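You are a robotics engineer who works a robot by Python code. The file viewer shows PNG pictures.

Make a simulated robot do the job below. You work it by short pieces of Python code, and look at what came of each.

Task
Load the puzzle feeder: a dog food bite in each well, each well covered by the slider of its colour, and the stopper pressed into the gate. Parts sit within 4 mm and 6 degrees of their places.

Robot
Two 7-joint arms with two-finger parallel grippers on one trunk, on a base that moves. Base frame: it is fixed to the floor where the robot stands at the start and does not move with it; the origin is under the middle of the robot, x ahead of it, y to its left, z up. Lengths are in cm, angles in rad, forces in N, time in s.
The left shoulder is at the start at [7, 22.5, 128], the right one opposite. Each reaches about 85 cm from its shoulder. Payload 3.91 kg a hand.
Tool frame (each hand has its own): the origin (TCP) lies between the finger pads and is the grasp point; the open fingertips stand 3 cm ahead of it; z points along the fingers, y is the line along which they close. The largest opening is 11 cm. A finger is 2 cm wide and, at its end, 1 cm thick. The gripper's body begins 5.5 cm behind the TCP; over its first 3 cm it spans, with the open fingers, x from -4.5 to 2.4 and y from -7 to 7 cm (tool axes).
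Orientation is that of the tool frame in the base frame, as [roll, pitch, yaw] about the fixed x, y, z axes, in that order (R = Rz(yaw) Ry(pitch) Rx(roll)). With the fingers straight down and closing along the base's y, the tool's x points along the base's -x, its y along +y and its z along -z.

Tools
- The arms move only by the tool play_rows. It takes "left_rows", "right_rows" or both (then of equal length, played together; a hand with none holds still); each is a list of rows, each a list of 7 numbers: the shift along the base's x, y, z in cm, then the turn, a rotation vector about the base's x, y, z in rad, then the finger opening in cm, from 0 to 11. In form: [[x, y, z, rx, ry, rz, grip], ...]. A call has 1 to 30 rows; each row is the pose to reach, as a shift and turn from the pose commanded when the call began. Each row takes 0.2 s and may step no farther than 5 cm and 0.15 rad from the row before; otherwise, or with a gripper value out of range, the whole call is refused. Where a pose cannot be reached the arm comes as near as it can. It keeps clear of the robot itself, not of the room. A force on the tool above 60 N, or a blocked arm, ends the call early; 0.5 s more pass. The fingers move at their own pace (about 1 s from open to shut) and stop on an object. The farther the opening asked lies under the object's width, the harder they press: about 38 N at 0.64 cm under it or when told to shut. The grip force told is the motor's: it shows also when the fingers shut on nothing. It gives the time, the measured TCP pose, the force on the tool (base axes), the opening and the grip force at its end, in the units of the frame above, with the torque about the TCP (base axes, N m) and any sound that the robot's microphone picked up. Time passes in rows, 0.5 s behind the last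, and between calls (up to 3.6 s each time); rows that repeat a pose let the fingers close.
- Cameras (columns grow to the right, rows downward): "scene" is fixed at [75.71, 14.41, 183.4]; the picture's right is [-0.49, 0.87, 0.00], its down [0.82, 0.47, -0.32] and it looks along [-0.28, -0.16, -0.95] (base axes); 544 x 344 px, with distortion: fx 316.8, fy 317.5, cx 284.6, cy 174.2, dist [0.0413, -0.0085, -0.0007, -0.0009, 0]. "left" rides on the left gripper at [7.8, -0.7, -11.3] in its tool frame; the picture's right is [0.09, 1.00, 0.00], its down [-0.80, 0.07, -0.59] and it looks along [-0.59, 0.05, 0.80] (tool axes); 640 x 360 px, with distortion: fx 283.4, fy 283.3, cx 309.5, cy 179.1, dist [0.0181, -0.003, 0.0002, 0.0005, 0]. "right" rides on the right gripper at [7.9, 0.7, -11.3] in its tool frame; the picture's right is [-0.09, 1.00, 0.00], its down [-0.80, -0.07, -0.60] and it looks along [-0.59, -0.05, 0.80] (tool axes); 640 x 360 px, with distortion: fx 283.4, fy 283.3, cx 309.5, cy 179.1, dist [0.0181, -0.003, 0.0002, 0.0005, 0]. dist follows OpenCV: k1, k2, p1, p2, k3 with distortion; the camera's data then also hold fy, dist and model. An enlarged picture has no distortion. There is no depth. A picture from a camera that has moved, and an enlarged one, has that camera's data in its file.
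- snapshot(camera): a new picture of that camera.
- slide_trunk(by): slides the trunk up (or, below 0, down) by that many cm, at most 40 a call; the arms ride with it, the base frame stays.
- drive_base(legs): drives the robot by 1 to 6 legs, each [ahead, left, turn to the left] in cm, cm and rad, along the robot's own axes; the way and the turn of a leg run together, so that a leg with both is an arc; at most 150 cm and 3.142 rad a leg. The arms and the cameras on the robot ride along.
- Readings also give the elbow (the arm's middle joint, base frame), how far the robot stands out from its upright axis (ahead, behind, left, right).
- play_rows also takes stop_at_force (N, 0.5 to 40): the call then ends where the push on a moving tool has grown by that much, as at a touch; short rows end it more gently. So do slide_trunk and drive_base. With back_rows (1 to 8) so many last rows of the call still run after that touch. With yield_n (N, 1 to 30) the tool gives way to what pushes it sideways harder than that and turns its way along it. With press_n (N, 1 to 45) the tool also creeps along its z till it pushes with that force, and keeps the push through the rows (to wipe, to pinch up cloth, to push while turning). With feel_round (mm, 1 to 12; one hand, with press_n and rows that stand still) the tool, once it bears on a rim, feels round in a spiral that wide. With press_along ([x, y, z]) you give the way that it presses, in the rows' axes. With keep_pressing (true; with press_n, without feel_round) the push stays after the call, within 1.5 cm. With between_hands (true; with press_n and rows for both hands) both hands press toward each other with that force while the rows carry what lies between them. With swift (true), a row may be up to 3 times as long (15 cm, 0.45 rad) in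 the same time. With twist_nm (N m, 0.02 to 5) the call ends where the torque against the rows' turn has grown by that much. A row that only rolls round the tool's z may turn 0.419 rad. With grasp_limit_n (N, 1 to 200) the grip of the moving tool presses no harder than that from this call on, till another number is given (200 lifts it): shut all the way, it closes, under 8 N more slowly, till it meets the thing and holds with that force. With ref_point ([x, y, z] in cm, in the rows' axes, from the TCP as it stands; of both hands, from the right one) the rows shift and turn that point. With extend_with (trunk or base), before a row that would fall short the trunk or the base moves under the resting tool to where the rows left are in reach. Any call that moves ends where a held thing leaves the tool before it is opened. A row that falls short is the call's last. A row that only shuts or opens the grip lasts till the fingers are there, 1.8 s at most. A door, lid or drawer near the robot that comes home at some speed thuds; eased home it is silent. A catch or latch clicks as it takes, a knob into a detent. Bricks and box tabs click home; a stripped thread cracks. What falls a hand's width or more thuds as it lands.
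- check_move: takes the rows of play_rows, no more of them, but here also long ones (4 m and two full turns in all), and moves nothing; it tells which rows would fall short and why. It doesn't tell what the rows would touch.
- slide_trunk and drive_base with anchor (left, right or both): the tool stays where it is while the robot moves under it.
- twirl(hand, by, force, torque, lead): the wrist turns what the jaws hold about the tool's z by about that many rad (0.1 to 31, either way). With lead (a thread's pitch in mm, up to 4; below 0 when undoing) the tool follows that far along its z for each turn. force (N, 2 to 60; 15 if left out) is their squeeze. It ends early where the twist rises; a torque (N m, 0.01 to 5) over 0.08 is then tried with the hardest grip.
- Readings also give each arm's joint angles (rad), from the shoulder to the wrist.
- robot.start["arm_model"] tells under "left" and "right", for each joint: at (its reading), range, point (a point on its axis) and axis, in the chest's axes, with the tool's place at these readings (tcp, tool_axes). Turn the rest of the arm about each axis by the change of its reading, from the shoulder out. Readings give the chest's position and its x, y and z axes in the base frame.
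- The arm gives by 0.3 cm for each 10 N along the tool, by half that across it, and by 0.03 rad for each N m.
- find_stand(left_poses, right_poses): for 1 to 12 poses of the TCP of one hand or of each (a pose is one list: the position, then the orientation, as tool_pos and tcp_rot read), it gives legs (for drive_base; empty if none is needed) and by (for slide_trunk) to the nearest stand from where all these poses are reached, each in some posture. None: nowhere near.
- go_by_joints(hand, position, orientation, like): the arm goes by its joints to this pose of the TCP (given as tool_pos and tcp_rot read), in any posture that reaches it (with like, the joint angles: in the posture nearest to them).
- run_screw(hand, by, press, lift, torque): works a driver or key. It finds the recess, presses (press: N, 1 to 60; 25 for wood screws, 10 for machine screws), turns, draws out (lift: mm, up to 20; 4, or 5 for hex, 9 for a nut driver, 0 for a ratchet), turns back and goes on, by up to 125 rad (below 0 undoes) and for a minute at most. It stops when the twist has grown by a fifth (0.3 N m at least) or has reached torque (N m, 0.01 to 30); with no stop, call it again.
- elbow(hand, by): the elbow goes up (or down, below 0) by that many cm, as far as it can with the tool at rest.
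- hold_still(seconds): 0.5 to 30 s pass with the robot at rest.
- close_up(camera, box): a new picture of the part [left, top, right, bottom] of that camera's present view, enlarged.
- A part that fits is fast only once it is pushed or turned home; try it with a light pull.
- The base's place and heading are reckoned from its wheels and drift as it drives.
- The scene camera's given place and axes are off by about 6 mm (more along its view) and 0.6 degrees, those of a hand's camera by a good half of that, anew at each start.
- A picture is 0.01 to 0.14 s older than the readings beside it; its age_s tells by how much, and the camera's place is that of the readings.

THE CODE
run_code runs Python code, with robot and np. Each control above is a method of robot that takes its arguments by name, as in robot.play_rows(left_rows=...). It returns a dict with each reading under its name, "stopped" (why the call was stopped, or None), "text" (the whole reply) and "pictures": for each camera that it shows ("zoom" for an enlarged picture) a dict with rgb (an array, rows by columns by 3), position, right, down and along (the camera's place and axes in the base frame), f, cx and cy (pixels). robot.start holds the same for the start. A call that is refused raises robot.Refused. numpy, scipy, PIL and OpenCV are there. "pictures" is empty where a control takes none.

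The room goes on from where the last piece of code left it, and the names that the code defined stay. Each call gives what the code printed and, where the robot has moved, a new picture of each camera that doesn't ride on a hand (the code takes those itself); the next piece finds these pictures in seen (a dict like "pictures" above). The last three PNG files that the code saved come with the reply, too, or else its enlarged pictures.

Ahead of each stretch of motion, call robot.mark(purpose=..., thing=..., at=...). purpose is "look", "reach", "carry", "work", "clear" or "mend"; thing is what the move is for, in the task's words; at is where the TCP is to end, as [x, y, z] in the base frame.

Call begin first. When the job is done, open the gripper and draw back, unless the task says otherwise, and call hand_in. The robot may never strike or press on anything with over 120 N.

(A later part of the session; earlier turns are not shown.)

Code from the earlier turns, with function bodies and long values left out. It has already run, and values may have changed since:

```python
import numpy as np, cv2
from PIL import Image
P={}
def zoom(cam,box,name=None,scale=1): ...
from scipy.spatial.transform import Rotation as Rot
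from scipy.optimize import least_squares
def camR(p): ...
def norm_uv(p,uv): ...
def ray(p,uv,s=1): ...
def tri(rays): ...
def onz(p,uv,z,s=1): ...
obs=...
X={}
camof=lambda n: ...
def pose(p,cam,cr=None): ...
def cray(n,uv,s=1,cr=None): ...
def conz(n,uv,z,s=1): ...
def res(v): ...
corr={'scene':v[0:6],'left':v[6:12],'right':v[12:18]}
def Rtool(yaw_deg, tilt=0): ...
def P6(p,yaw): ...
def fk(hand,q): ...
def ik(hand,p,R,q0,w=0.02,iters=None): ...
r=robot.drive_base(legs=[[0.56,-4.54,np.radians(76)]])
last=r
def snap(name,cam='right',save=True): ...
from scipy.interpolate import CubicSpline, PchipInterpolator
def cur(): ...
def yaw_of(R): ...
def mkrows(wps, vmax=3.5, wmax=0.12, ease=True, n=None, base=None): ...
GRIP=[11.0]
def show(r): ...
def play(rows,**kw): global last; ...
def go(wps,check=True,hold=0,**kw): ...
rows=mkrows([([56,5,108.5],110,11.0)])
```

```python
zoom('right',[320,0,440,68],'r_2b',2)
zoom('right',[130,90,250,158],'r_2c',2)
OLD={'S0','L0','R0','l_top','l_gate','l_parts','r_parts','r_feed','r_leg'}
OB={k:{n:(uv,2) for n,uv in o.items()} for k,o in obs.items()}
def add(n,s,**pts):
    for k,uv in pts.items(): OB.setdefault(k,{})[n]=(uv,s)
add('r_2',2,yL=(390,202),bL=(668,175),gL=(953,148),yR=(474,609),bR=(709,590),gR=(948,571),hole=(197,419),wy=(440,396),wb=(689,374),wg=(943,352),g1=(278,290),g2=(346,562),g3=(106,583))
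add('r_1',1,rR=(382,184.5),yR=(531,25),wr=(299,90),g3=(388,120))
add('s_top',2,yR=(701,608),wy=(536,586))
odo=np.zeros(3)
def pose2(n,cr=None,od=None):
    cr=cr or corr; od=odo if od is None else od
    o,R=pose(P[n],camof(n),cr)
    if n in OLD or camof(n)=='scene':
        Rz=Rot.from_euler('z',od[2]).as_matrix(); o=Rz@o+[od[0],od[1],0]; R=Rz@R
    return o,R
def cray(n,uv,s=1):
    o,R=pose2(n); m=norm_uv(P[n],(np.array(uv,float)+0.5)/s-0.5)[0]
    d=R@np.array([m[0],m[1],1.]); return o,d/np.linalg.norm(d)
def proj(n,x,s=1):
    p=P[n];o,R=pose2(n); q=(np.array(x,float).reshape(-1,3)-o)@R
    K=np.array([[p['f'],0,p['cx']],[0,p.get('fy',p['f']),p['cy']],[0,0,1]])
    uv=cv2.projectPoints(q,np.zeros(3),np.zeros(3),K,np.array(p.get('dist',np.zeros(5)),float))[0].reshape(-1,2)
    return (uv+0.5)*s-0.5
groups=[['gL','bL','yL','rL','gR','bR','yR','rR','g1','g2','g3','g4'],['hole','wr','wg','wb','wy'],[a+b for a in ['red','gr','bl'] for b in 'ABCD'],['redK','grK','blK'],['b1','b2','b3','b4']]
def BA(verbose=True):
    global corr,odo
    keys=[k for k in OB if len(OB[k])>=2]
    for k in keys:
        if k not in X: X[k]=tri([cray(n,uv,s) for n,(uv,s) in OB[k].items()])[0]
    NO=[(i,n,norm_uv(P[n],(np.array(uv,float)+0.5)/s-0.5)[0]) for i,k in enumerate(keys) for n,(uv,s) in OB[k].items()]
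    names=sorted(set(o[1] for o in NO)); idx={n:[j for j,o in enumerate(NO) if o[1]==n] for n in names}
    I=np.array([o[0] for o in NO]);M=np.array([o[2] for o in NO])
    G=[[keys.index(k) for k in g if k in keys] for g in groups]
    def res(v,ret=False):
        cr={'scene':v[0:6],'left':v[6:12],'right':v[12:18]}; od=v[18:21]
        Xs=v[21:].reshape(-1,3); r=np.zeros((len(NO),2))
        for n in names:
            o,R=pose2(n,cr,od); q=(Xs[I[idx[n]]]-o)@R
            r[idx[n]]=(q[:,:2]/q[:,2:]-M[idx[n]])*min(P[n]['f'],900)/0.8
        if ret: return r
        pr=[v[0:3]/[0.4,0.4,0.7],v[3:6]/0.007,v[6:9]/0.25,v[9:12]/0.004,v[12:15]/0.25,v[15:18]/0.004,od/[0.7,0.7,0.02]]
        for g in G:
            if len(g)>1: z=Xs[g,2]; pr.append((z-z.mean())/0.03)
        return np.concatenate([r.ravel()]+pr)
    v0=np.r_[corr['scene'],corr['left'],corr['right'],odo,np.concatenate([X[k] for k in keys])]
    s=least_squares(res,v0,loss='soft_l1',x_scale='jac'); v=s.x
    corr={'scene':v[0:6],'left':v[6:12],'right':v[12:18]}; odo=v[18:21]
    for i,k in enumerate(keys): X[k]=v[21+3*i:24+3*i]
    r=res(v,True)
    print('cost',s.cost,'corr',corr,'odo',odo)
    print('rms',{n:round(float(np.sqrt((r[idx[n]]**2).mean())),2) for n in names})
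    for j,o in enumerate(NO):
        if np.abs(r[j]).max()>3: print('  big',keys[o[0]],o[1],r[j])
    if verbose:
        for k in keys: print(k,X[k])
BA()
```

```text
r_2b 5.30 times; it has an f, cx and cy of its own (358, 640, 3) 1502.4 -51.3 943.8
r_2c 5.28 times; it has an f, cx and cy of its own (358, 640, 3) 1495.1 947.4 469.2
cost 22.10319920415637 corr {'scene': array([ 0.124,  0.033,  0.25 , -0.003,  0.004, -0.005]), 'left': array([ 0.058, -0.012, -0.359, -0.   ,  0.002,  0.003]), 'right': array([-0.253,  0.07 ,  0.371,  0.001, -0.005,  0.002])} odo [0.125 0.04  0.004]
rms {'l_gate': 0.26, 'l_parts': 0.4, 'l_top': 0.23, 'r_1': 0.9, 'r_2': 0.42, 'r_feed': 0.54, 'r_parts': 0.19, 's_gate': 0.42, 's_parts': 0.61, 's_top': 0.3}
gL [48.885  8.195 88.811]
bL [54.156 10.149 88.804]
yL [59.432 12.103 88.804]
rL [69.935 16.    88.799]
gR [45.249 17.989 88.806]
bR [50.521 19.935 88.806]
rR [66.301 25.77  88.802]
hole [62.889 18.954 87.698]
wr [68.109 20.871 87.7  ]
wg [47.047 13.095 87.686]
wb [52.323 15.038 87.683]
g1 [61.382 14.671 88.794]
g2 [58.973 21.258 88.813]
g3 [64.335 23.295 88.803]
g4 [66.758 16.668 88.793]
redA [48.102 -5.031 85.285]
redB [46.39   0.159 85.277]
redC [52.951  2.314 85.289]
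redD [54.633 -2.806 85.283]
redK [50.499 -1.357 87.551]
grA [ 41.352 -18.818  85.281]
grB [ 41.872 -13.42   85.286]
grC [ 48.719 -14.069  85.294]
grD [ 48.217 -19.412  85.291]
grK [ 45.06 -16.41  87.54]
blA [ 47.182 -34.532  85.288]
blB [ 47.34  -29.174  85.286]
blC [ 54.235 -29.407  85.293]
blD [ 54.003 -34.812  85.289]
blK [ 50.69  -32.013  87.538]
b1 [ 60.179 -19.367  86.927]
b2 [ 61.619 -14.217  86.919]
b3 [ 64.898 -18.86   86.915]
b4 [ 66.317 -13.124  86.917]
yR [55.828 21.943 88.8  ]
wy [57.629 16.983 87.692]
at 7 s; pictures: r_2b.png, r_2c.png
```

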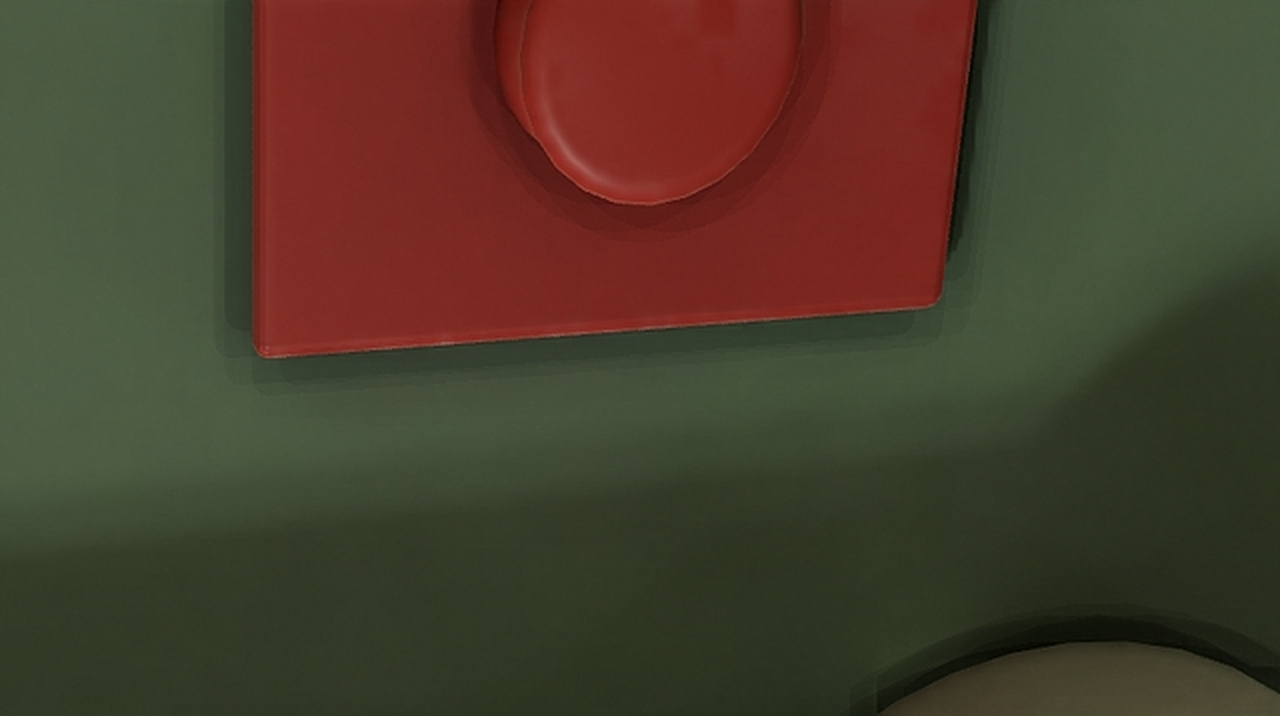

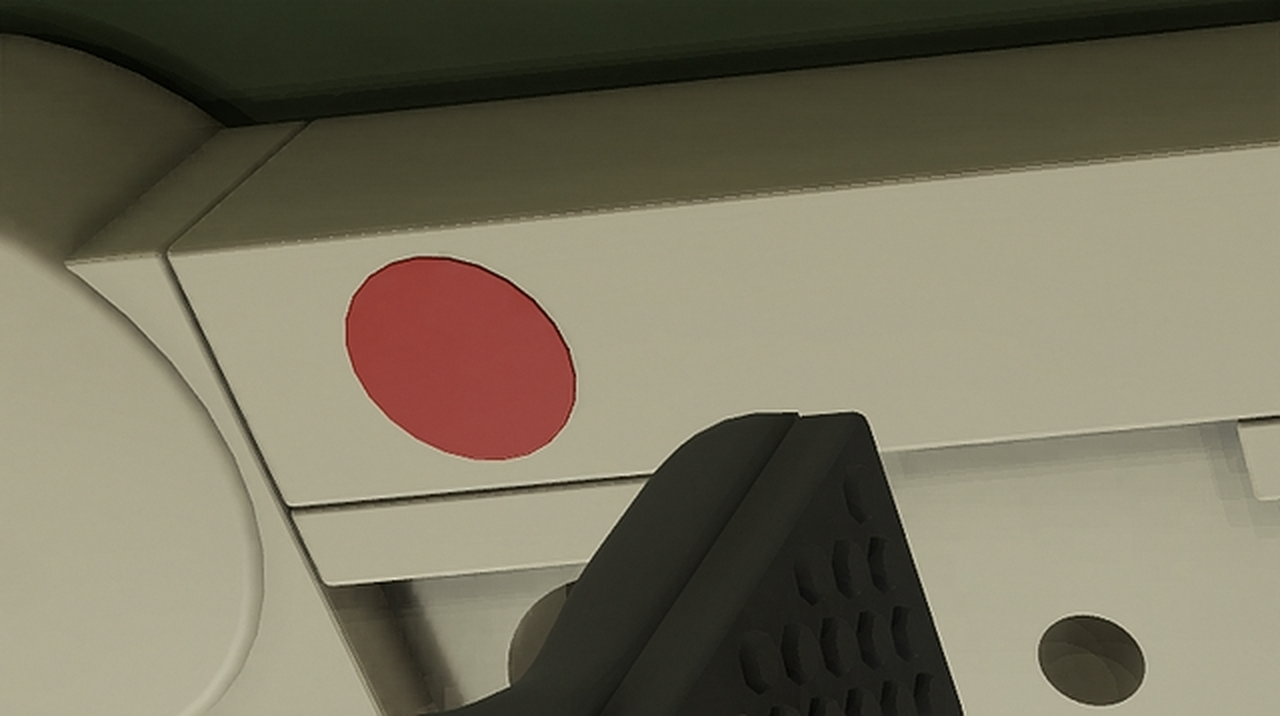

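```python
add('r_2b',2,redC=(256,359),redB=(940,307))
add('r_2c',2,rL=(461,358),hole=(1091,660),g1=(1238,420))
zoom('right',[170,112,250,172],'r_fl',1.5)
zoom('right',[385,97,465,157],'r_fr',1.5)
TC=np.array([7.9,0.7,-11.3])
def tool_from_pic(n):
    # tool pose (base frame) belonging to a right-hand picture
    p=P[n]; Rt=camR(p)@CAM_R.T; return np.array(p['position'])-Rt@CAM_T, Rt
p0=np.array(robot.start['right_tool_pos']);R0=Rot.from_euler('xyz',robot.start['right_tcp_rot']).as_matrix()
CAM_T=R0.T@(P['R0']['position']-p0); CAM_R=R0.T@camR(P['R0']); print(CAM_T,CAM_R.T)
o,Rt=tool_from_pic('R2');print(o,yaw_of(Rot.from_matrix(Rt)),Rt[:,2])
for n in ['r_fl','r_fr']:
    sy=-1 if n=='r_fl' else 1
    print(n,proj(n,[o+Rt@np.array([sx,sy*5.5,3]) for sx in (1,-1)],1.5))
```

```text
r_fl 5.98 times; it has an f, cx and cy of its own (358, 640, 3) 1695.0 913.5 400.9
r_fr 5.98 times; it has an f, cx and cy of its own (358, 640, 3) 1695.0 -367.5 489.8
[  7.78    0.596 -11.233] [[-0.09   0.996 -0.002]
 [-0.802 -0.073 -0.593]
 [-0.591 -0.052  0.805]]
[ 55.725   4.787 108.82 ] 109.91712867667309 [-0.001  0.005 -1.   ]
r_fl [[520.879 170.761]
 [610.132 446.67 ]]
r_fr [[443.309 143.691]
 [399.942 442.271]]
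at 7 s; pictures: r_fl.png, r_fr.png
```

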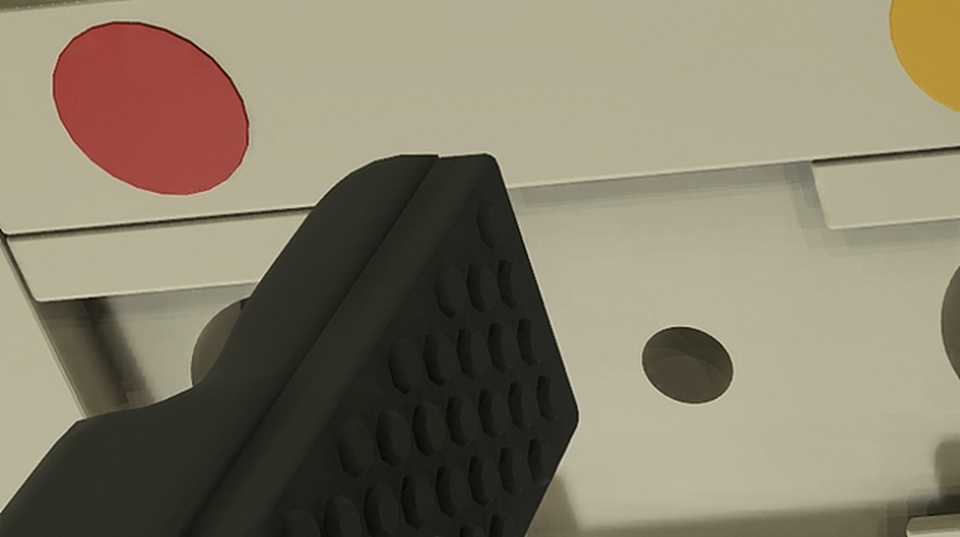

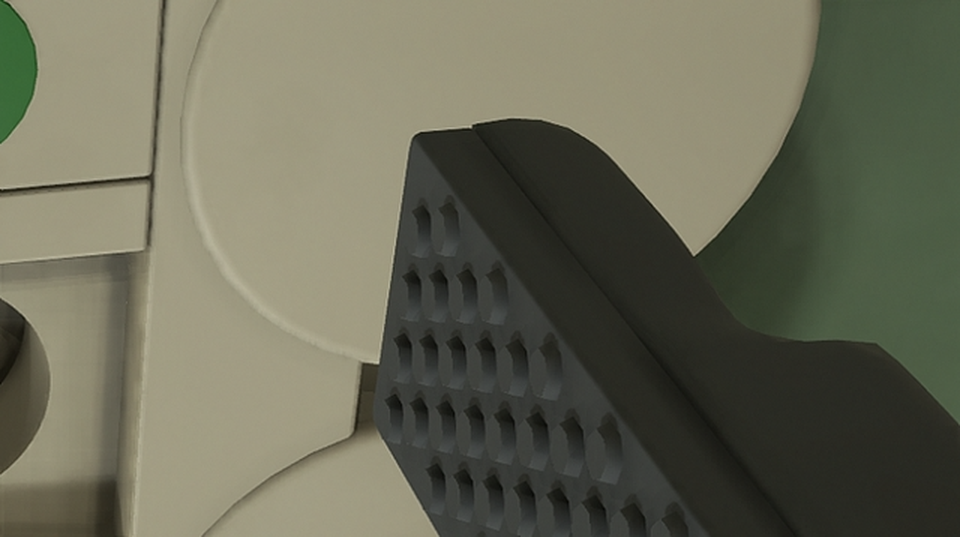

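```python
r=robot.snapshot(camera='right'); print({k:v for k,v in r.items() if k!='pictures'})
for n in ['R0','R1','R2','r_2','r_2b','r_fl']: print(n,P[n]['position'],P[n]['right'],P[n]['down'],P[n]['along'],P[n]['age_s'])
print(r['pictures']['right']['position'])
p,R=cur(); print(p,R.as_matrix().T@(P['R2']['position']-p),(R.as_matrix().T@camR(P['R2'])).T)
pp=np.array([45.88, 28.87, 120.91]);RR=Rot.from_euler('xyz',[3.14, -0.002, -1.801]).as_matrix();print(RR.T@(P['R1']['position']-pp),(RR.T@camR(P['R1'])).T)
print(last['pictures'].keys())
for k,v in last['pictures'].items(): print(k,v['position'])
print(last['text'])
```

```text
{'stopped': None, 'text': 'taken', 'taken': ''}
R0 [ 33.1  -33.74 132.23] [0.088 0.996 0.001] [ 0.802 -0.072  0.593] [ 0.59  -0.052 -0.805] 0.046
R1 [ 43.44  21.51 132.36] [-0.95   0.314  0.   ] [0.253 0.765 0.593] [ 0.185  0.563 -0.805] 0.049
R2 [ 57.83  -2.79 120.01] [-0.967 -0.255  0.002] [-0.203  0.775  0.598] [-0.153  0.578 -0.802] 0.049
r_2 [ 57.83  -2.79 120.01] [-0.967 -0.255  0.002] [-0.203  0.775  0.598] [-0.153  0.578 -0.802] 0.049
r_2b [ 57.83  -2.79 120.01] [-0.967 -0.255  0.002] [-0.203  0.775  0.598] [-0.153  0.578 -0.802] 0.049
r_fl [ 57.83  -2.79 120.01] [-0.967 -0.255  0.002] [-0.203  0.775  0.598] [-0.153  0.578 -0.802] 0.049
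[ 57.83  -2.79 120.01]
[ 55.73   5.   108.57] [  7.984   0.721 -11.476] [[-0.087  0.996  0.004]
 [-0.802 -0.067 -0.594]
 [-0.592 -0.055  0.804]]
[  7.745   0.714 -11.433] [[-0.089  0.996  0.001]
 [-0.801 -0.071 -0.594]
 [-0.592 -0.053  0.804]]
dict_keys([])
t: 7.0
left_tool_pos: [1.56, 48.61, 113.05]
left_tcp_rot: [3.139, -0.001, -1.8]
left_ft_force: [0.2, 0.3, 0.1]
left_torque: [0.01, -0.03, 0.02]
left_grip_width: 10.99
left_grip_force: 0.0
left_joint angles: [2.093, 0.511, -1.916, 1.653, -1.461, 0.442, 2.658]
left_elbow: [-24.52, 35.08, 141.02]
right_tool_pos: [55.73, 5.0, 108.57]
right_tcp_rot: [3.136, 0.005, -1.226]
right_ft_force: [-0.2, -0.2, -0.1]
right_torque: [-0.02, -0.03, -0.04]
right_grip_width: 10.99
right_grip_force: 0.2
right_joint angles: [0.792, 2.435, -1.007, 2.3, -1.162, 0.407, 1.114]
right_elbow: [43.45, -20.3, 144.28]
right joints allow a turn about the tool's z of: [1.92, -4.189]
trunk travel left (down, up): [-77.5, 16.5]
robot x, y, heading: [3.06, -2.6, 1.339]
stands out: [55.0, 26.5, 42.8, 55.9]
chest position: [3.29, -2.73, 128.12]
chest axes: [[0.2284, 0.9736, -0.0026], [-0.9736, 0.2284, 0.0013], [0.0019, 0.0022, 1.0]]
at 7 s; pictures: none, as the robot has not moved
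```

```python
CAM_T=np.array([7.87,0.69,-11.32])
M=np.array([[-0.089,0.996,0.001],[-0.802,-0.070,-0.594],[-0.592,-0.053,0.804]]).T;U,S,Vt=np.linalg.svd(M);CAM_R=U@Vt
o,Rt=tool_from_pic('R2');print(o)
o1,Rt1=tool_from_pic('R1');print(o1,yaw_of(Rot.from_matrix(Rt1)))
# commanded pose, estimated from the two rests so far
d=np.array([56,5,108.5])-np.array([45.88,28.87,120.91])
CMD=[np.mean([o,cur()[0],o1+d,np.array([56,5,108.5])],axis=0),Rtool(109.9)]
print(CMD[0])
def play(rows,**kw):
    global last
    r=robot.play_rows(right_rows=rows,**kw); last=r
    if r['stopped'] is None and not any(k in kw for k in ('press_n','yield_n')):
        CMD[0]=CMD[0]+np.array(rows[-1][:3]); CMD[1]=Rot.from_rotvec(rows[-1][3:6])*CMD[1]
    else:
        CMD[0],CMD[1]=cur()[0],CMD[1]; print('CMD reset to reading')
    GRIP[0]=rows[-1][6]; show(r); print('   cmd',CMD[0],'yaw %.2f'%yaw_of(CMD[1]),'meas-cmd',cur()[0]-CMD[0]); return r
def mv(wps,hold=0,check=False,**kw):
    mk={k:kw.pop(k) for k in ['vmax','wmax','ease','n'] if k in kw}
    rows=mkrows(wps,base=(CMD[0],CMD[1]),**mk); rows+=[rows[-1]]*hold
    c=robot.check_move(right_rows=rows)['text']
    if check or not c.startswith('every row is in reach'):
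        print('check:',len(rows),c); return None
    return play(rows,**kw)
mv([([64.8,-10.5,98],110,4.2),([66.3,-13.1,93.5],110,4.0)])
snap('R3')
zoom('right',[200,0,420,124],'r_3',2)
```

```text
[ 55.768   4.89  108.726]
[ 45.888  28.999 121.025] 76.80056634567725
[ 55.876   5.005 108.603]
t 9.7 pos [ 66.28 -13.01  93.51] yaw 110.33 tilt [-0.27 -0.04] F [0.3, 0.2, 0.0] T [-0.02, 0.0, -0.02] w 4.07 gf 0.1 stop None
   q [0.958, 2.32, -1.826, 1.761, -0.794, 0.276, 0.483] elbow [45.37, -21.83, 138.8] chest [3.31, -2.78, 128.17]
   > right joints allow a turn about the tool's z of: [2.793, -4.363]
   cmd [ 66.3 -13.1  93.5] yaw 110.00 meas-cmd [-0.02  0.09  0.01]
r_3 2.91 times; it has an f, cx and cy of its own (358, 640, 3) 825.0 318.6 518.2
at 10 s; pictures: scene, R3.png, r_3.png
```

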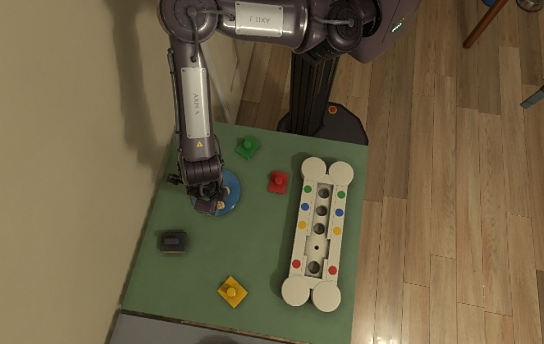

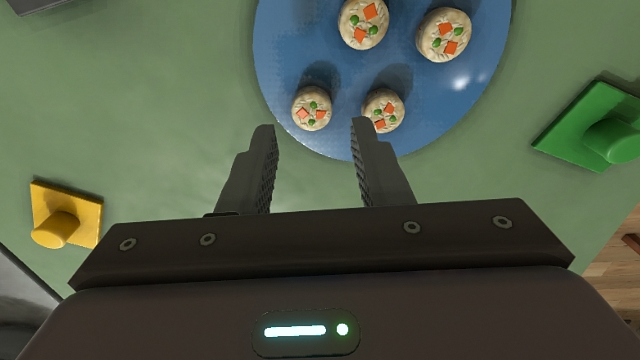

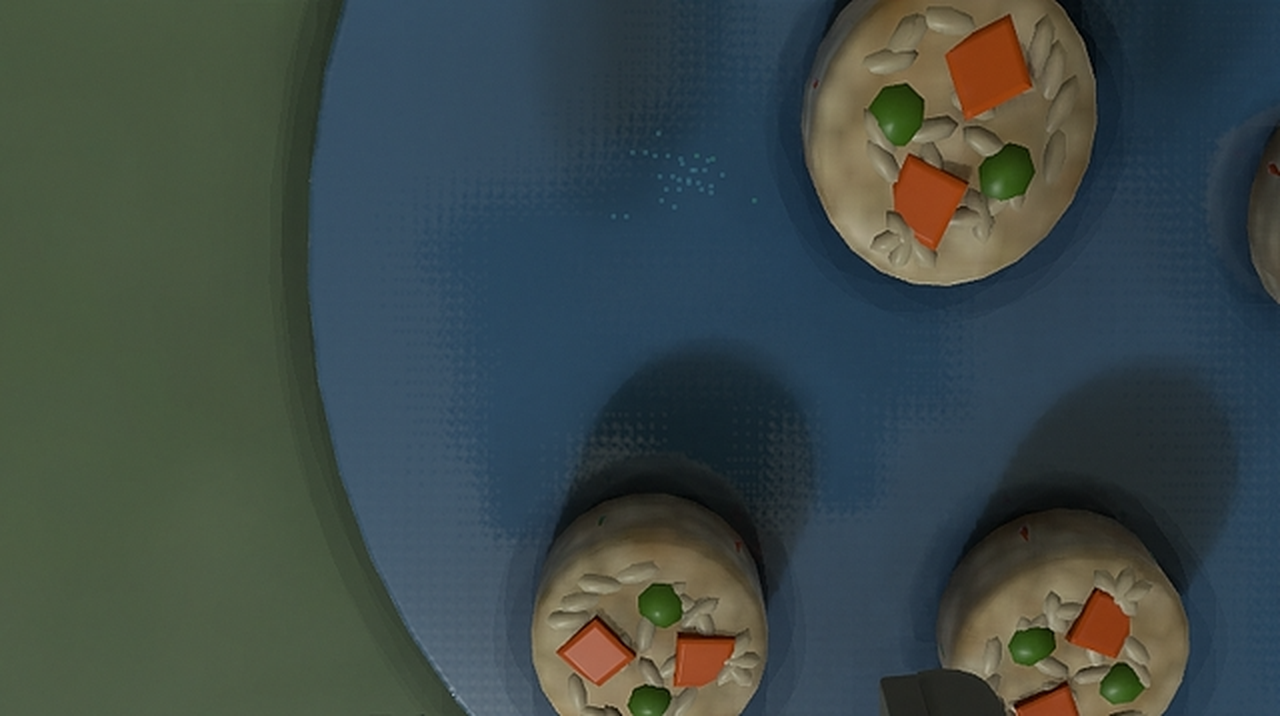

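```python
zoom('right',[250,75,420,170],'r_3a',2)
zoom('right',[0,170,150,255],'r_3y',2)
zoom('right',[480,75,640,180],'r_3g',2)
```

```text
r_3a 3.77 times; it has an f, cx and cy of its own (358, 640, 3) 1069.3 224.5 392.2
r_3y 4.24 times; it has an f, cx and cy of its own (358, 640, 3) 1201.6 1302.4 38.4
r_3g 3.44 times; it has an f, cx and cy of its own (358, 640, 3) 975.3 -485.4 355.2
at 10 s; pictures: r_3a.png, r_3y.png, r_3g.png
```

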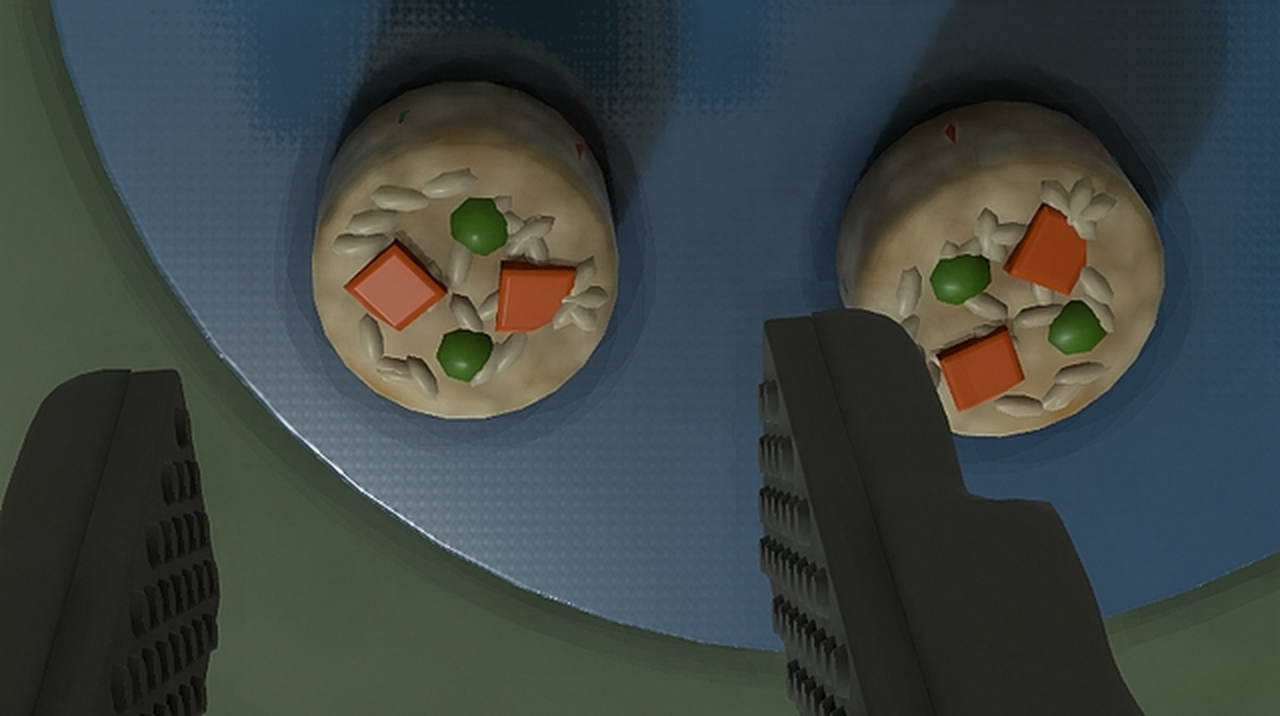

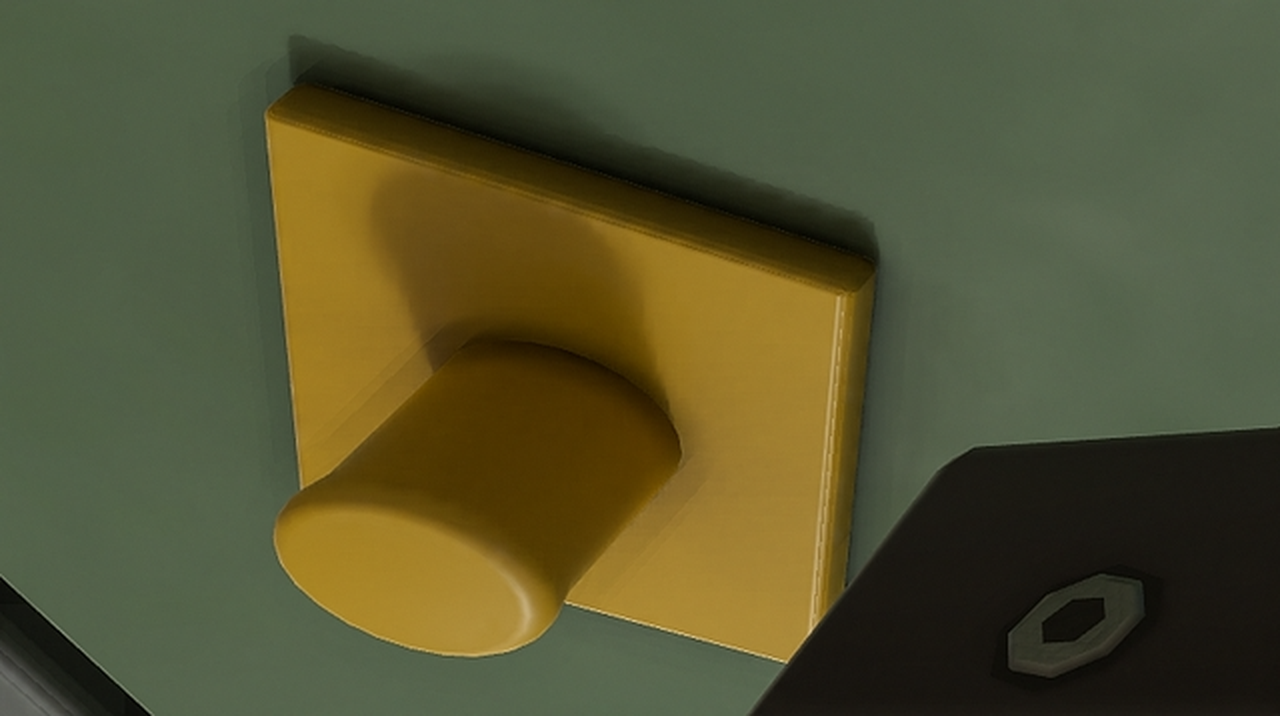

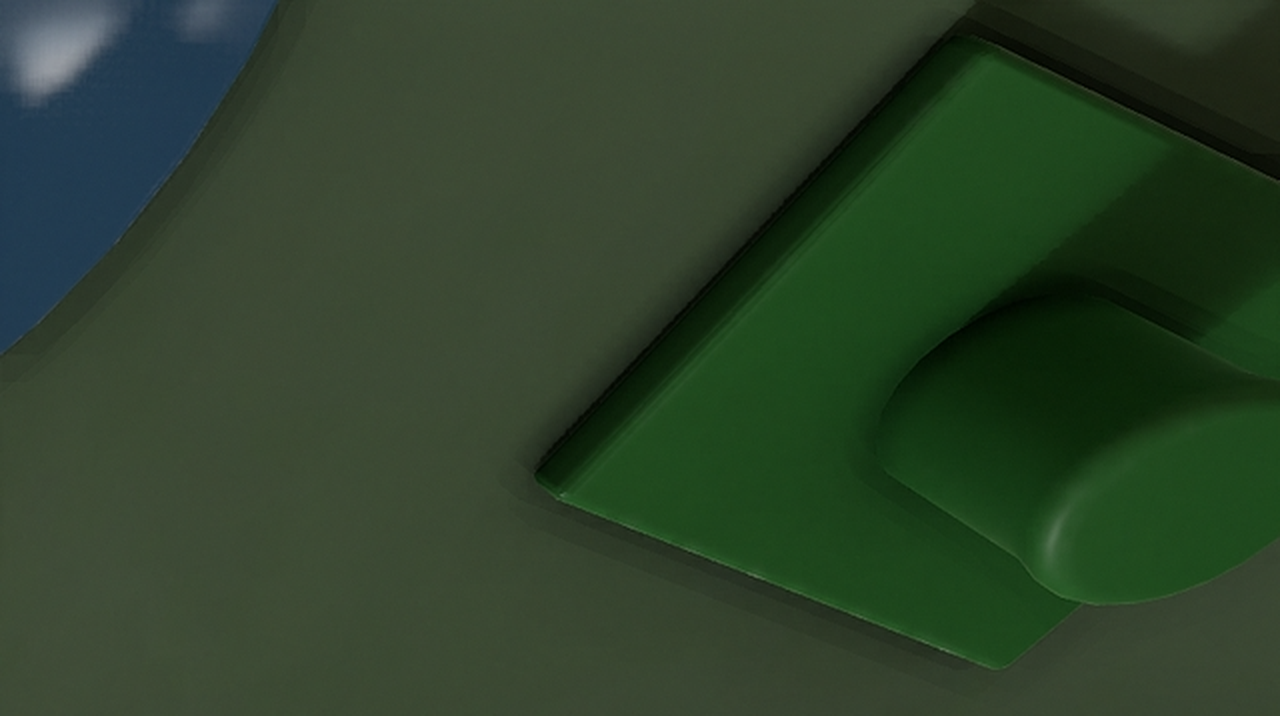

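```python
zoom('right',[325,0,485,90],'r_3b',2)
zoom('right',[0,0,100,56],'r_3s',2)
Image.fromarray(P['s_parts']['rgb'][165:330,130:270]).resize((140*6,165*6),Image.BICUBIC).save('crop.png')
```

```text
r_3b 4.00 times; it has an f, cx and cy of its own (358, 640, 3) 1133.6 -58.7 712.1
r_3s 6.42 times; it has an f, cx and cy of its own (358, 640, 3) 1819.1 1960.8 1135.4
at 10 s; pictures: r_3b.png, r_3s.png, crop.png
```

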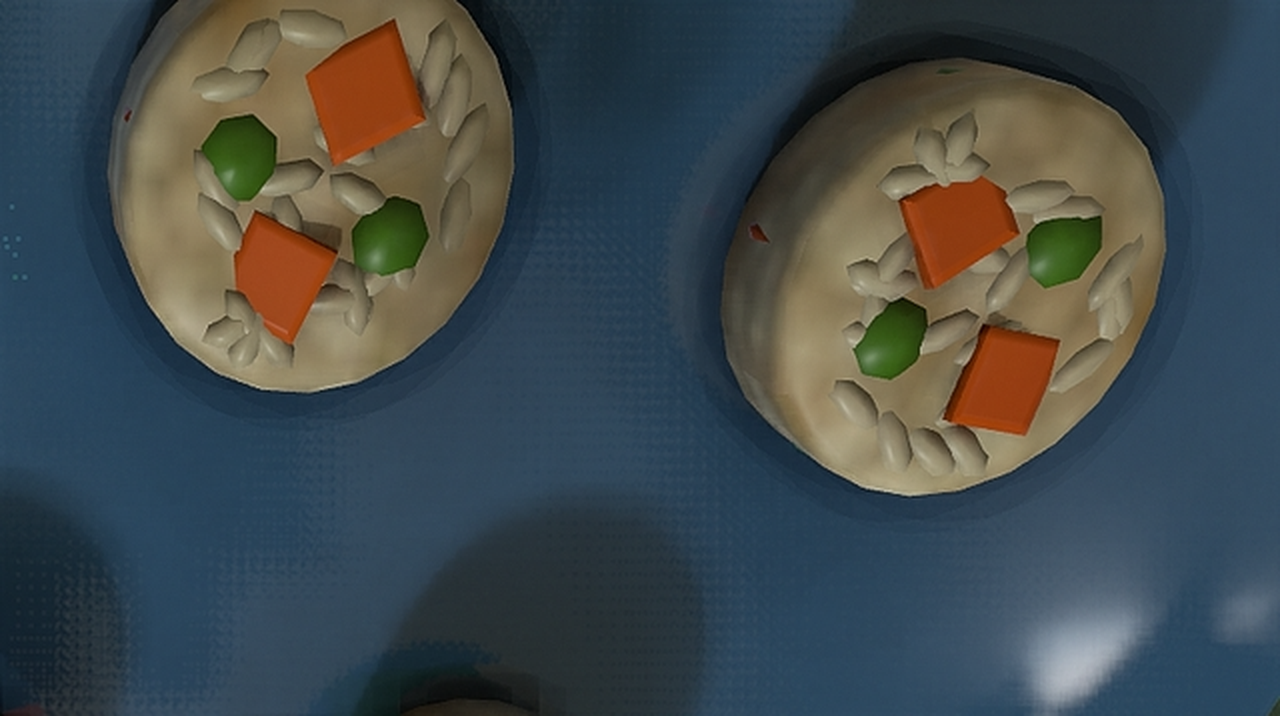

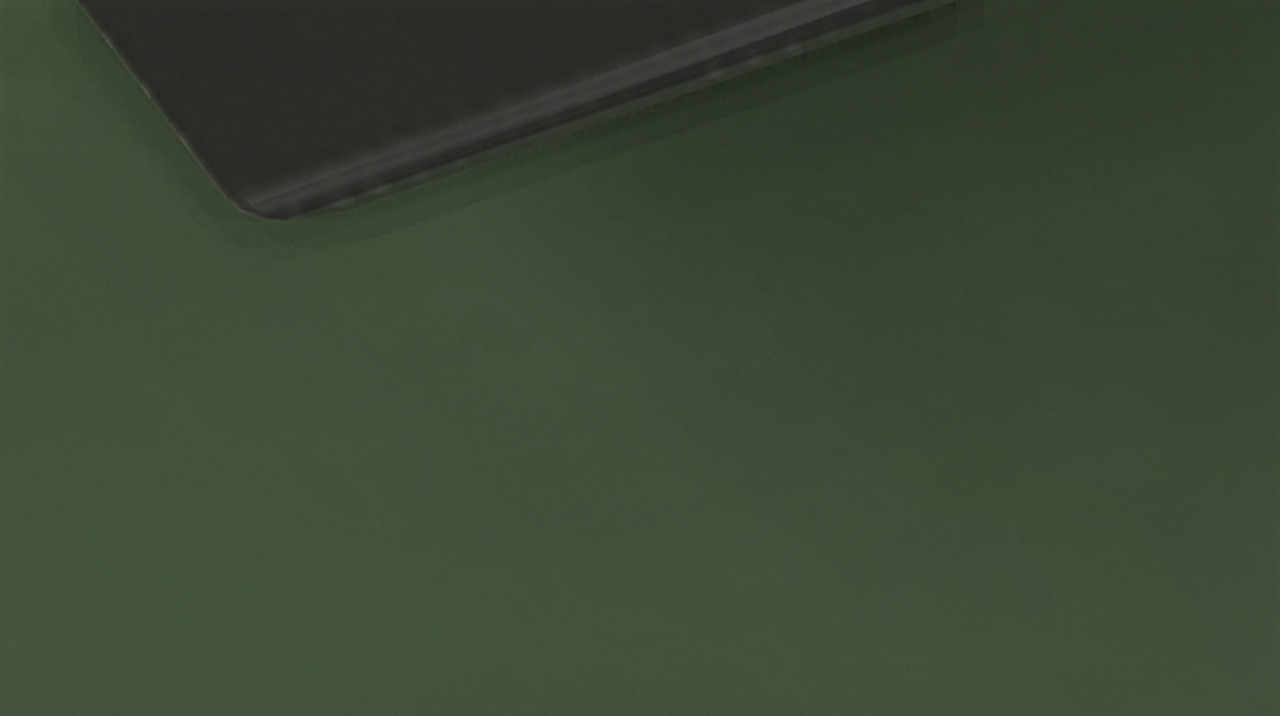

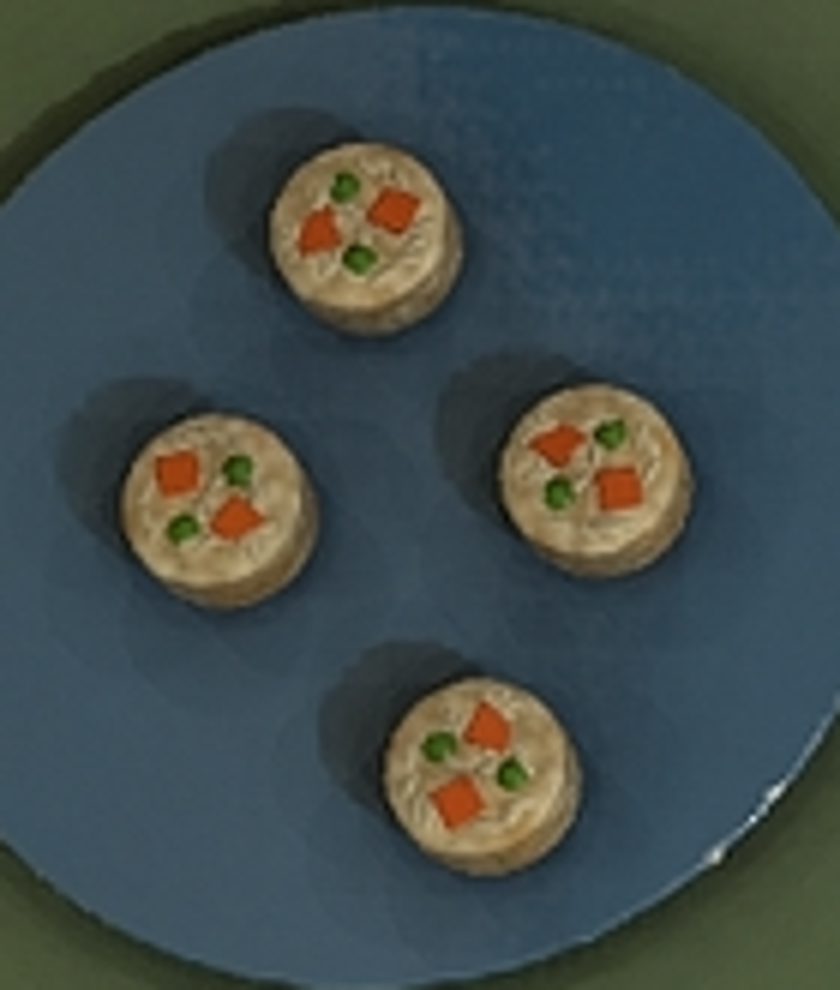

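```python
for k in ['b1','b2','b3','b4']: OB[k]={}
cv=lambda u,v:(((u+0.5)/6-0.5+130),((v+0.5)/6-0.5+165))
add('s_parts',1,b1=cv(351.5,222.5),b2=cv(584,463.5),b3=cv(209.5,499),b4=cv(475,760.5))
add('l_parts',2,b1=(333,440),b2=(508,491.5),b3=(406.5,565.5),b4=(581.5,610))
add('r_3a',2,b4=(472,290),b2=(1017.5,303)); add('r_3b',2,b3=(315,196),b1=(977.5,295))
add('r_3g',2,grC=(560,498),grB=(1001,671),grD=(992,47))
add('r_3y',2,yD=(266,117),yA=(845,293),yK=(402,578))
add('s_stop',2,yA=(766,443),yB=(890,567),yC=(792,679),yD=(667,551),yK=(769,562),stC=(430,264))
add('r_3s',2,stC=(250,208))
X['yK']=np.array([85.6,3.8,87.5])
groups=[['gL','bL','yL','rL','gR','bR','yR','rR','g1','g2','g3','g4'],['hole','wr','wg','wb','wy'],[a+b for a in ['red','gr','bl','y'] for b in 'ABCD'],['redK','grK','blK','yK'],['b1','b2','b3','b4']]
# fingertip observations: picture, scale, uv, sign x, y
FT=[('r_fl',1.5,(495,153),1,-5.495),('r_fl',1.5,(580,419),-1,-5.495),('r_fr',1.5,(411,134),1,5.495),('r_fr',1.5,(373,425),-1,5.495),('r_3a',2,(179,370),1,-2.0),('r_3a',2,(764,321),1,2.0)]
restof=lambda n:tuple(np.round(P[n]['position'],2))
RN={}
def pose2(n,cr=None,od=None,rn=None):
    cr=cr or corr; od=odo if od is None else od; rn=RN if rn is None else rn
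    o,R=pose(P[n],camof(n),cr)
    e=rn.get(restof(n))
    if e is not None: o=o+e[:3]; R=Rot.from_rotvec(e[3:]).as_matrix()@R
    if n in OLD or camof(n)=='scene':
        Rz=Rot.from_euler('z',od[2]).as_matrix(); o=Rz@o+[od[0],od[1],0]; R=Rz@R
    return o,R
def cam_in_tool(c=None):
    c=corr['right'] if c is None else c
    return CAM_T+CAM_R@c[:3], CAM_R@Rot.from_rotvec(c[3:]).as_matrix()
FW=[0.95,3.0,0.0]
def BA(verbose=True):
    global corr,odo,RN,FW
    keys=[k for k in OB if len(OB[k])>=2]
    for k in keys:
        if k not in X: X[k]=tri([cray(n,uv,s) for n,(uv,s) in OB[k].items()])[0]
    nu=lambda n,uv,s:norm_uv(P[n],(np.array(uv,float)+0.5)/s-0.5)[0]
    NO=[(i,n,nu(n,uv,s)) for i,k in enumerate(keys) for n,(uv,s) in OB[k].items()]
    names=sorted(set(o[1] for o in NO)); idx={n:[j for j,o in enumerate(NO) if o[1]==n] for n in names}
    rests=sorted(set(restof(n) for n in names if camof(n)!='scene')); nr=len(rests)
    I=np.array([o[0] for o in NO]);M=np.array([o[2] for o in NO])
    G=[[keys.index(k) for k in g if k in keys] for g in groups]
    FM=np.array([nu(n,uv,s) for n,s,uv,_,_ in FT]); FS=np.array([[f[3],f[4]] for f in FT])
    o0=24+6*nr
    def res(v,ret=False):
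        cr={'scene':v[0:6],'left':v[6:12],'right':v[12:18]}; od=v[18:21]; fw=v[21:24]
        E=v[24:o0].reshape(-1,6); rn=dict(zip(rests,E))
        Xs=v[o0:].reshape(-1,3); r=np.zeros((len(NO),2))
        for n in names:
            o,R=pose2(n,cr,od,rn); q=(Xs[I[idx[n]]]-o)@R
            r[idx[n]]=(q[:,:2]/q[:,2:]-M[idx[n]])*min(P[n]['f'],900)/0.8
        t,R=cam_in_tool(cr['right']); q=(np.c_[FS[:,0]*fw[0],FS[:,1]+np.sign(FS[:,1])*fw[2],np.full(len(FS),fw[1])]-t)@R
        rf=(q[:,:2]/q[:,2:]-FM)*900/1.0
        if ret: return r,rf
        pr=[rf.ravel(),(fw-[0.97,3.0,0])/[0.08,0.06,0.03],(E/[.08,.08,.08,.002,.002,.002]).ravel(),v[0:3]/[0.4,0.4,0.7],v[3:6]/0.007,v[6:9]/0.25,v[9:12]/0.004,v[12:15]/0.25,v[15:18]/0.004,od/[0.7,0.7,0.02]]
        for g in G:
            if len(g)>1: z=Xs[g,2]; pr.append((z-z.mean())/0.03)
        return np.concatenate([r.ravel()]+pr)
    v0=np.r_[corr['scene'],corr['left'],corr['right'],odo,FW,np.concatenate([RN.get(k,np.zeros(6)) for k in rests]),np.concatenate([X[k] for k in keys])]
    s=least_squares(res,v0,loss='soft_l1',x_scale='jac',max_nfev=40); v=s.x
    corr={'scene':v[0:6],'left':v[6:12],'right':v[12:18]}; odo=v[18:21]; FW=v[21:24]; RN=dict(zip(rests,v[24:o0].reshape(-1,6)))
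    for i,k in enumerate(keys): X[k]=v[o0+3*i:o0+3+3*i]
    r,rf=res(v,True)
    print('cost',s.cost,'corr',corr,'odo',odo,'fw',FW,'finger res',rf.ravel())
    for k,e in RN.items(): print('  rest',np.array(k),e)
    print('rms',{n:round(float(np.sqrt((r[idx[n]]**2).mean())),2) for n in names})
    for j,o in enumerate(NO):
        if np.abs(r[j]).max()>3: print('  big',keys[o[0]],o[1],r[j])
    if verbose:
        for k in keys: print(k,X[k])
BA()
print(tool_from_pic('R3')[0])
```

```text
cost 30.184399194429893 corr {'scene': array([ 0.118,  0.083,  0.164, -0.002,  0.005, -0.006]), 'left': array([ 0.047,  0.052, -0.517, -0.001,  0.002,  0.002]), 'right': array([-0.125,  0.253,  0.205,  0.002, -0.005, -0.   ])} odo [ 0.126 -0.002  0.005] fw [0.981 3.009 0.11 ] finger res [-0.46   0.178  0.198  0.528  0.493  0.244 -0.399 -0.614  0.659 -0.319 -0.4    0.032]
  rest [ 33.1  -33.74 132.23] [ 0.012 -0.009  0.023  0.    -0.    -0.001]
  rest [ 42.1   12.59 124.31] [-0.01   0.004  0.022  0.001 -0.    -0.   ]
  rest [ 43.44  21.51 132.36] [-0.02  -0.037  0.011 -0.001  0.     0.001]
  rest [ 57.83  -2.79 120.01] [ 0.028  0.035 -0.063  0.     0.    -0.001]
  rest [ 68.41 -20.71 104.82] [-0.008  0.002 -0.002 -0.    -0.    -0.001]
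rms {'l_gate': 0.32, 'l_parts': 0.59, 'l_top': 0.25, 'r_1': 0.86, 'r_2': 0.36, 'r_2b': 0.39, 'r_2c': 0.64, 'r_3a': 0.09, 'r_3b': 0.06, 'r_3g': 0.26, 'r_3s': 0.03, 'r_3y': 0.11, 'r_feed': 0.49, 'r_parts': 0.35, 's_gate': 0.44, 's_parts': 0.63, 's_stop': 0.52, 's_top': 0.26}
gL [48.847  8.19  89.062]
bL [54.105 10.149 89.054]
yL [59.367 12.109 89.053]
rL [69.877 16.031 89.048]
gR [45.202 17.957 89.05 ]
bR [50.462 19.91  89.05 ]
rR [66.211 25.771 89.049]
hole [62.808 18.958 87.953]
wr [68.028 20.876 87.953]
wg [47.006 13.076 87.937]
wb [52.269 15.024 87.935]
g1 [61.315 14.657 89.036]
g2 [58.896 21.246 89.059]
g3 [64.25  23.292 89.049]
g4 [66.683 16.681 89.041]
redA [48.091 -5.012 85.571]
redB [46.339  0.133 85.571]
redC [52.932  2.342 85.574]
redD [54.606 -2.782 85.569]
redK [50.467 -1.339 87.876]
grA [ 41.382 -18.784  85.568]
grB [ 41.887 -13.384  85.583]
grC [ 48.733 -14.022  85.58 ]
grD [ 48.248 -19.411  85.57 ]
grK [ 45.075 -16.385  87.867]
blA [ 47.241 -34.47   85.575]
blB [ 47.387 -29.116  85.573]
blC [ 54.274 -29.336  85.58 ]
blD [ 54.056 -34.735  85.576]
blK [ 50.727 -31.944  87.865]
b1 [ 60.266 -19.366  87.422]
b2 [ 61.674 -14.215  87.412]
b3 [ 64.95  -18.738  87.419]
b4 [ 66.277 -13.097  87.409]
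yR [55.749 21.922 89.045]
wy [57.56  16.972 87.944]
yD [87.375  0.022 85.573]
yA [82.117  1.067 85.571]
yK [85.546  3.938 87.876]
stC [ 83.018 -14.176  87.063]
[ 66.245 -13.067  93.531]
at 10 s; pictures: none, as the robot has not moved
```

```python
for nm,uv in [('bottom near',(470,82)),('top near',(467,140)),('top far',(465,418)),('left',(313,270)),('right',(619,262))]:
    print(nm,[(z,round(float(np.linalg.norm(conz('r_3a',uv,z,2)[:2]-X['b4'][:2])),2)) for z in (85.2,85.5,85.8,86.1,86.8,87.0,87.2)])
for z in (85.3,85.6): 
    pts=np.array([conz('s_parts',uv,z,2)[:2] for uv in [(221,505),(561,485),(400,331),(385,660)]]);print(pts)
print(conz('r_3y',(878,262),85.0,2),conz('r_3y',(300,83),85.0,2),conz('r_3g',(537,478),85.0,2))
# well depth from the far wall
for z in (85.6,85.9,86.2): print(z,np.linalg.norm(conz('r_2',(689,397),z,2)[:2]-X['wb'][:2]))
print(np.linalg.norm(conz('r_2',(609,374),87.94,2)-conz('r_2',(770,372),87.94,2)))
```

```text
bottom near [(85.2, 1.07), (85.5, 1.17), (85.8, 1.27), (86.1, 1.37), (86.8, 1.6), (87.0, 1.67), (87.2, 1.73)]
top near [(85.2, 0.53), (85.5, 0.64), (85.8, 0.74), (86.1, 0.85), (86.8, 1.1), (87.0, 1.17), (87.2, 1.25)]
top far [(85.2, 2.34), (85.5, 2.19), (85.8, 2.03), (86.1, 1.88), (86.8, 1.53), (87.0, 1.43), (87.2, 1.33)]
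left [(85.2, 1.69), (85.5, 1.62), (85.8, 1.56), (86.1, 1.5), (86.8, 1.41), (87.0, 1.39), (87.2, 1.38)]
right [(85.2, 1.59), (85.5, 1.52), (85.8, 1.46), (86.1, 1.4), (86.8, 1.31), (87.0, 1.3), (87.2, 1.29)]
[[ 67.576 -23.572]
 [ 58.917 -10.572]
 [ 56.374 -21.216]
 [ 69.778 -13.009]]
[[ 67.601 -23.454]
 [ 58.969 -10.494]
 [ 56.433 -21.105]
 [ 69.796 -12.924]]
[82.105  1.12  85.   ] [87.468  0.049 85.   ] [ 48.587 -13.986  85.   ]
85.6 1.953493003631618
85.9 1.7764168753334393
86.2 1.5993502007776346
3.5874062609573842
at 10 s; pictures: none, as the robot has not moved
```

```python
def pick(wps,limit,**kw):
    mk={k:kw.pop(k) for k in ['vmax','wmax','ease','n'] if k in kw}
    rows=mkrows(wps,base=(CMD[0],CMD[1]),**mk)
    c=robot.check_move(right_rows=rows)['text']
    if not c.startswith('every row is in reach'): print('check:',c); return None
    rows+=[rows[-1]]+[rows[-1][:6]+[0.0]]
    return play(rows,grasp_limit_n=limit,**kw)
pick([([66.31,-13.12,89.3],110,4.0)],8,vmax=1.5)
snap('R4',save=False)
zoom('right',[230,80,400,176],'r_4',2)
```

```text
t 12.6 pos [ 66.32 -13.14  89.29] yaw 110.33 tilt [0.08 0.21] F [0.3, -0.7, 0.4] T [-0.02, 0.02, -0.02] w 2.61 gf 10.3 stop None
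   q [1.009, 2.234, -1.958, 1.705, -0.691, 0.234, 0.494] elbow [47.49, -21.52, 136.62] chest [3.34, -2.8, 128.1]
   > right joints allow a turn about the tool's z of: [2.793, -4.014]
   cmd [ 66.31 -13.12  89.3 ] yaw 110.00 meas-cmd [ 0.01 -0.02 -0.01]
r_4 3.74 times; it has an f, cx and cy of its own (358, 640, 3) 1060.2 299.6 369.9
at 13 s; pictures: scene, r_4.png
```

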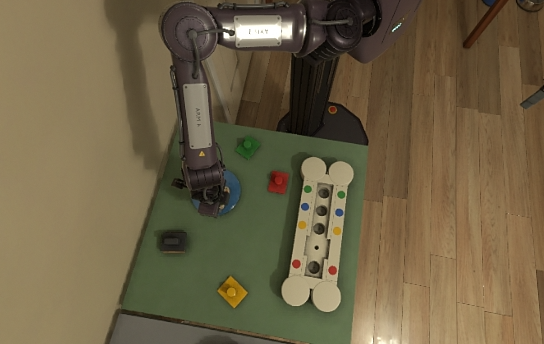

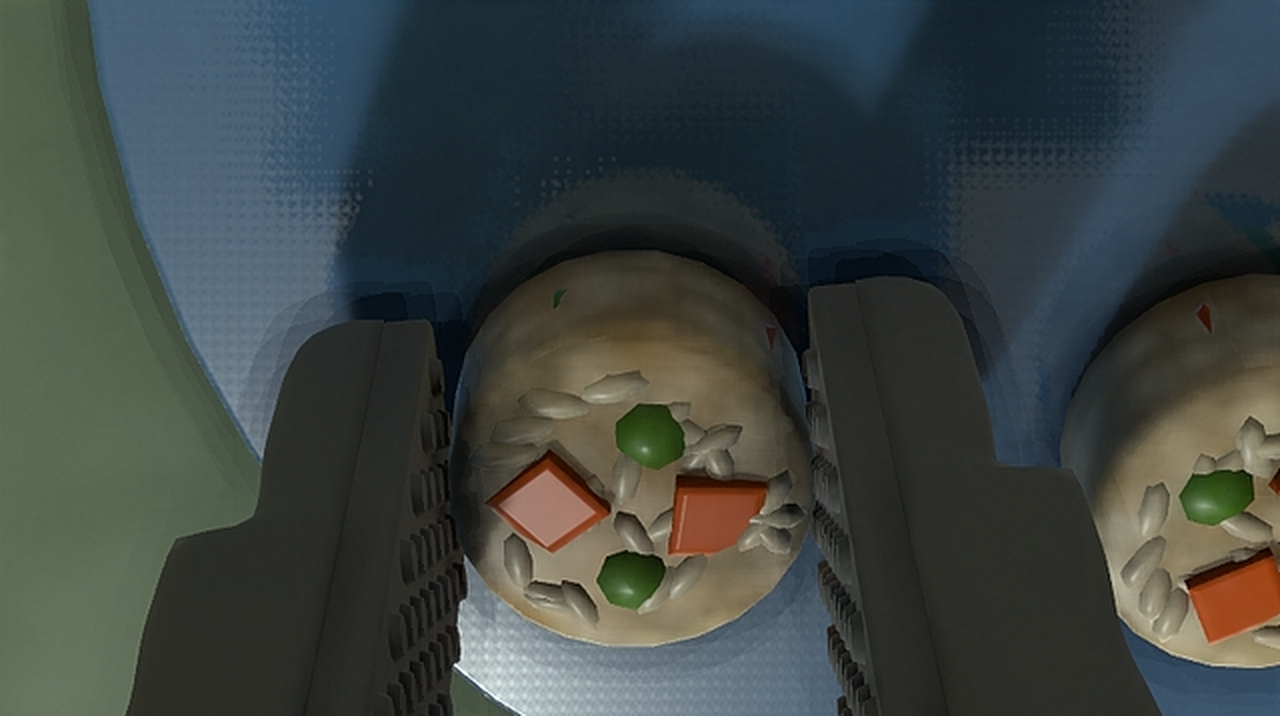

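```python
robot.mark(purpose='carry',thing='dog food bite',at=[68.03,20.88,91.2])
mv([([66.4,-12.3,92.3],110,0),([67.2,3,95.5],110.2,0),([68.03,20.88,93.3],110.4,0)])
snap('R5')
zoom('right',[200,30,480,187],'r_5',2)
```

```text
t 15.9 pos [67.84 20.87 93.39] yaw 110.39 tilt [-0.2   0.11] F [-0.1, 0.6, 0.0] T [0.0, 0.01, -0.02] w 2.61 gf 9.6 stop None
   q [0.965, 1.517, -1.199, 1.414, -1.332, 0.007, 0.878] elbow [56.45, -4.83, 126.86] chest [3.31, -2.62, 128.17]
   > right joints allow a turn about the tool's z of: [2.094, -3.84]
   cmd [68.03 20.88 93.3 ] yaw 110.40 meas-cmd [-0.19 -0.01  0.09]
r_5 2.29 times; it has an f, cx and cy of its own (358, 640, 3) 649.5 251.2 340.1
at 16 s; pictures: scene, R5.png, r_5.png
```

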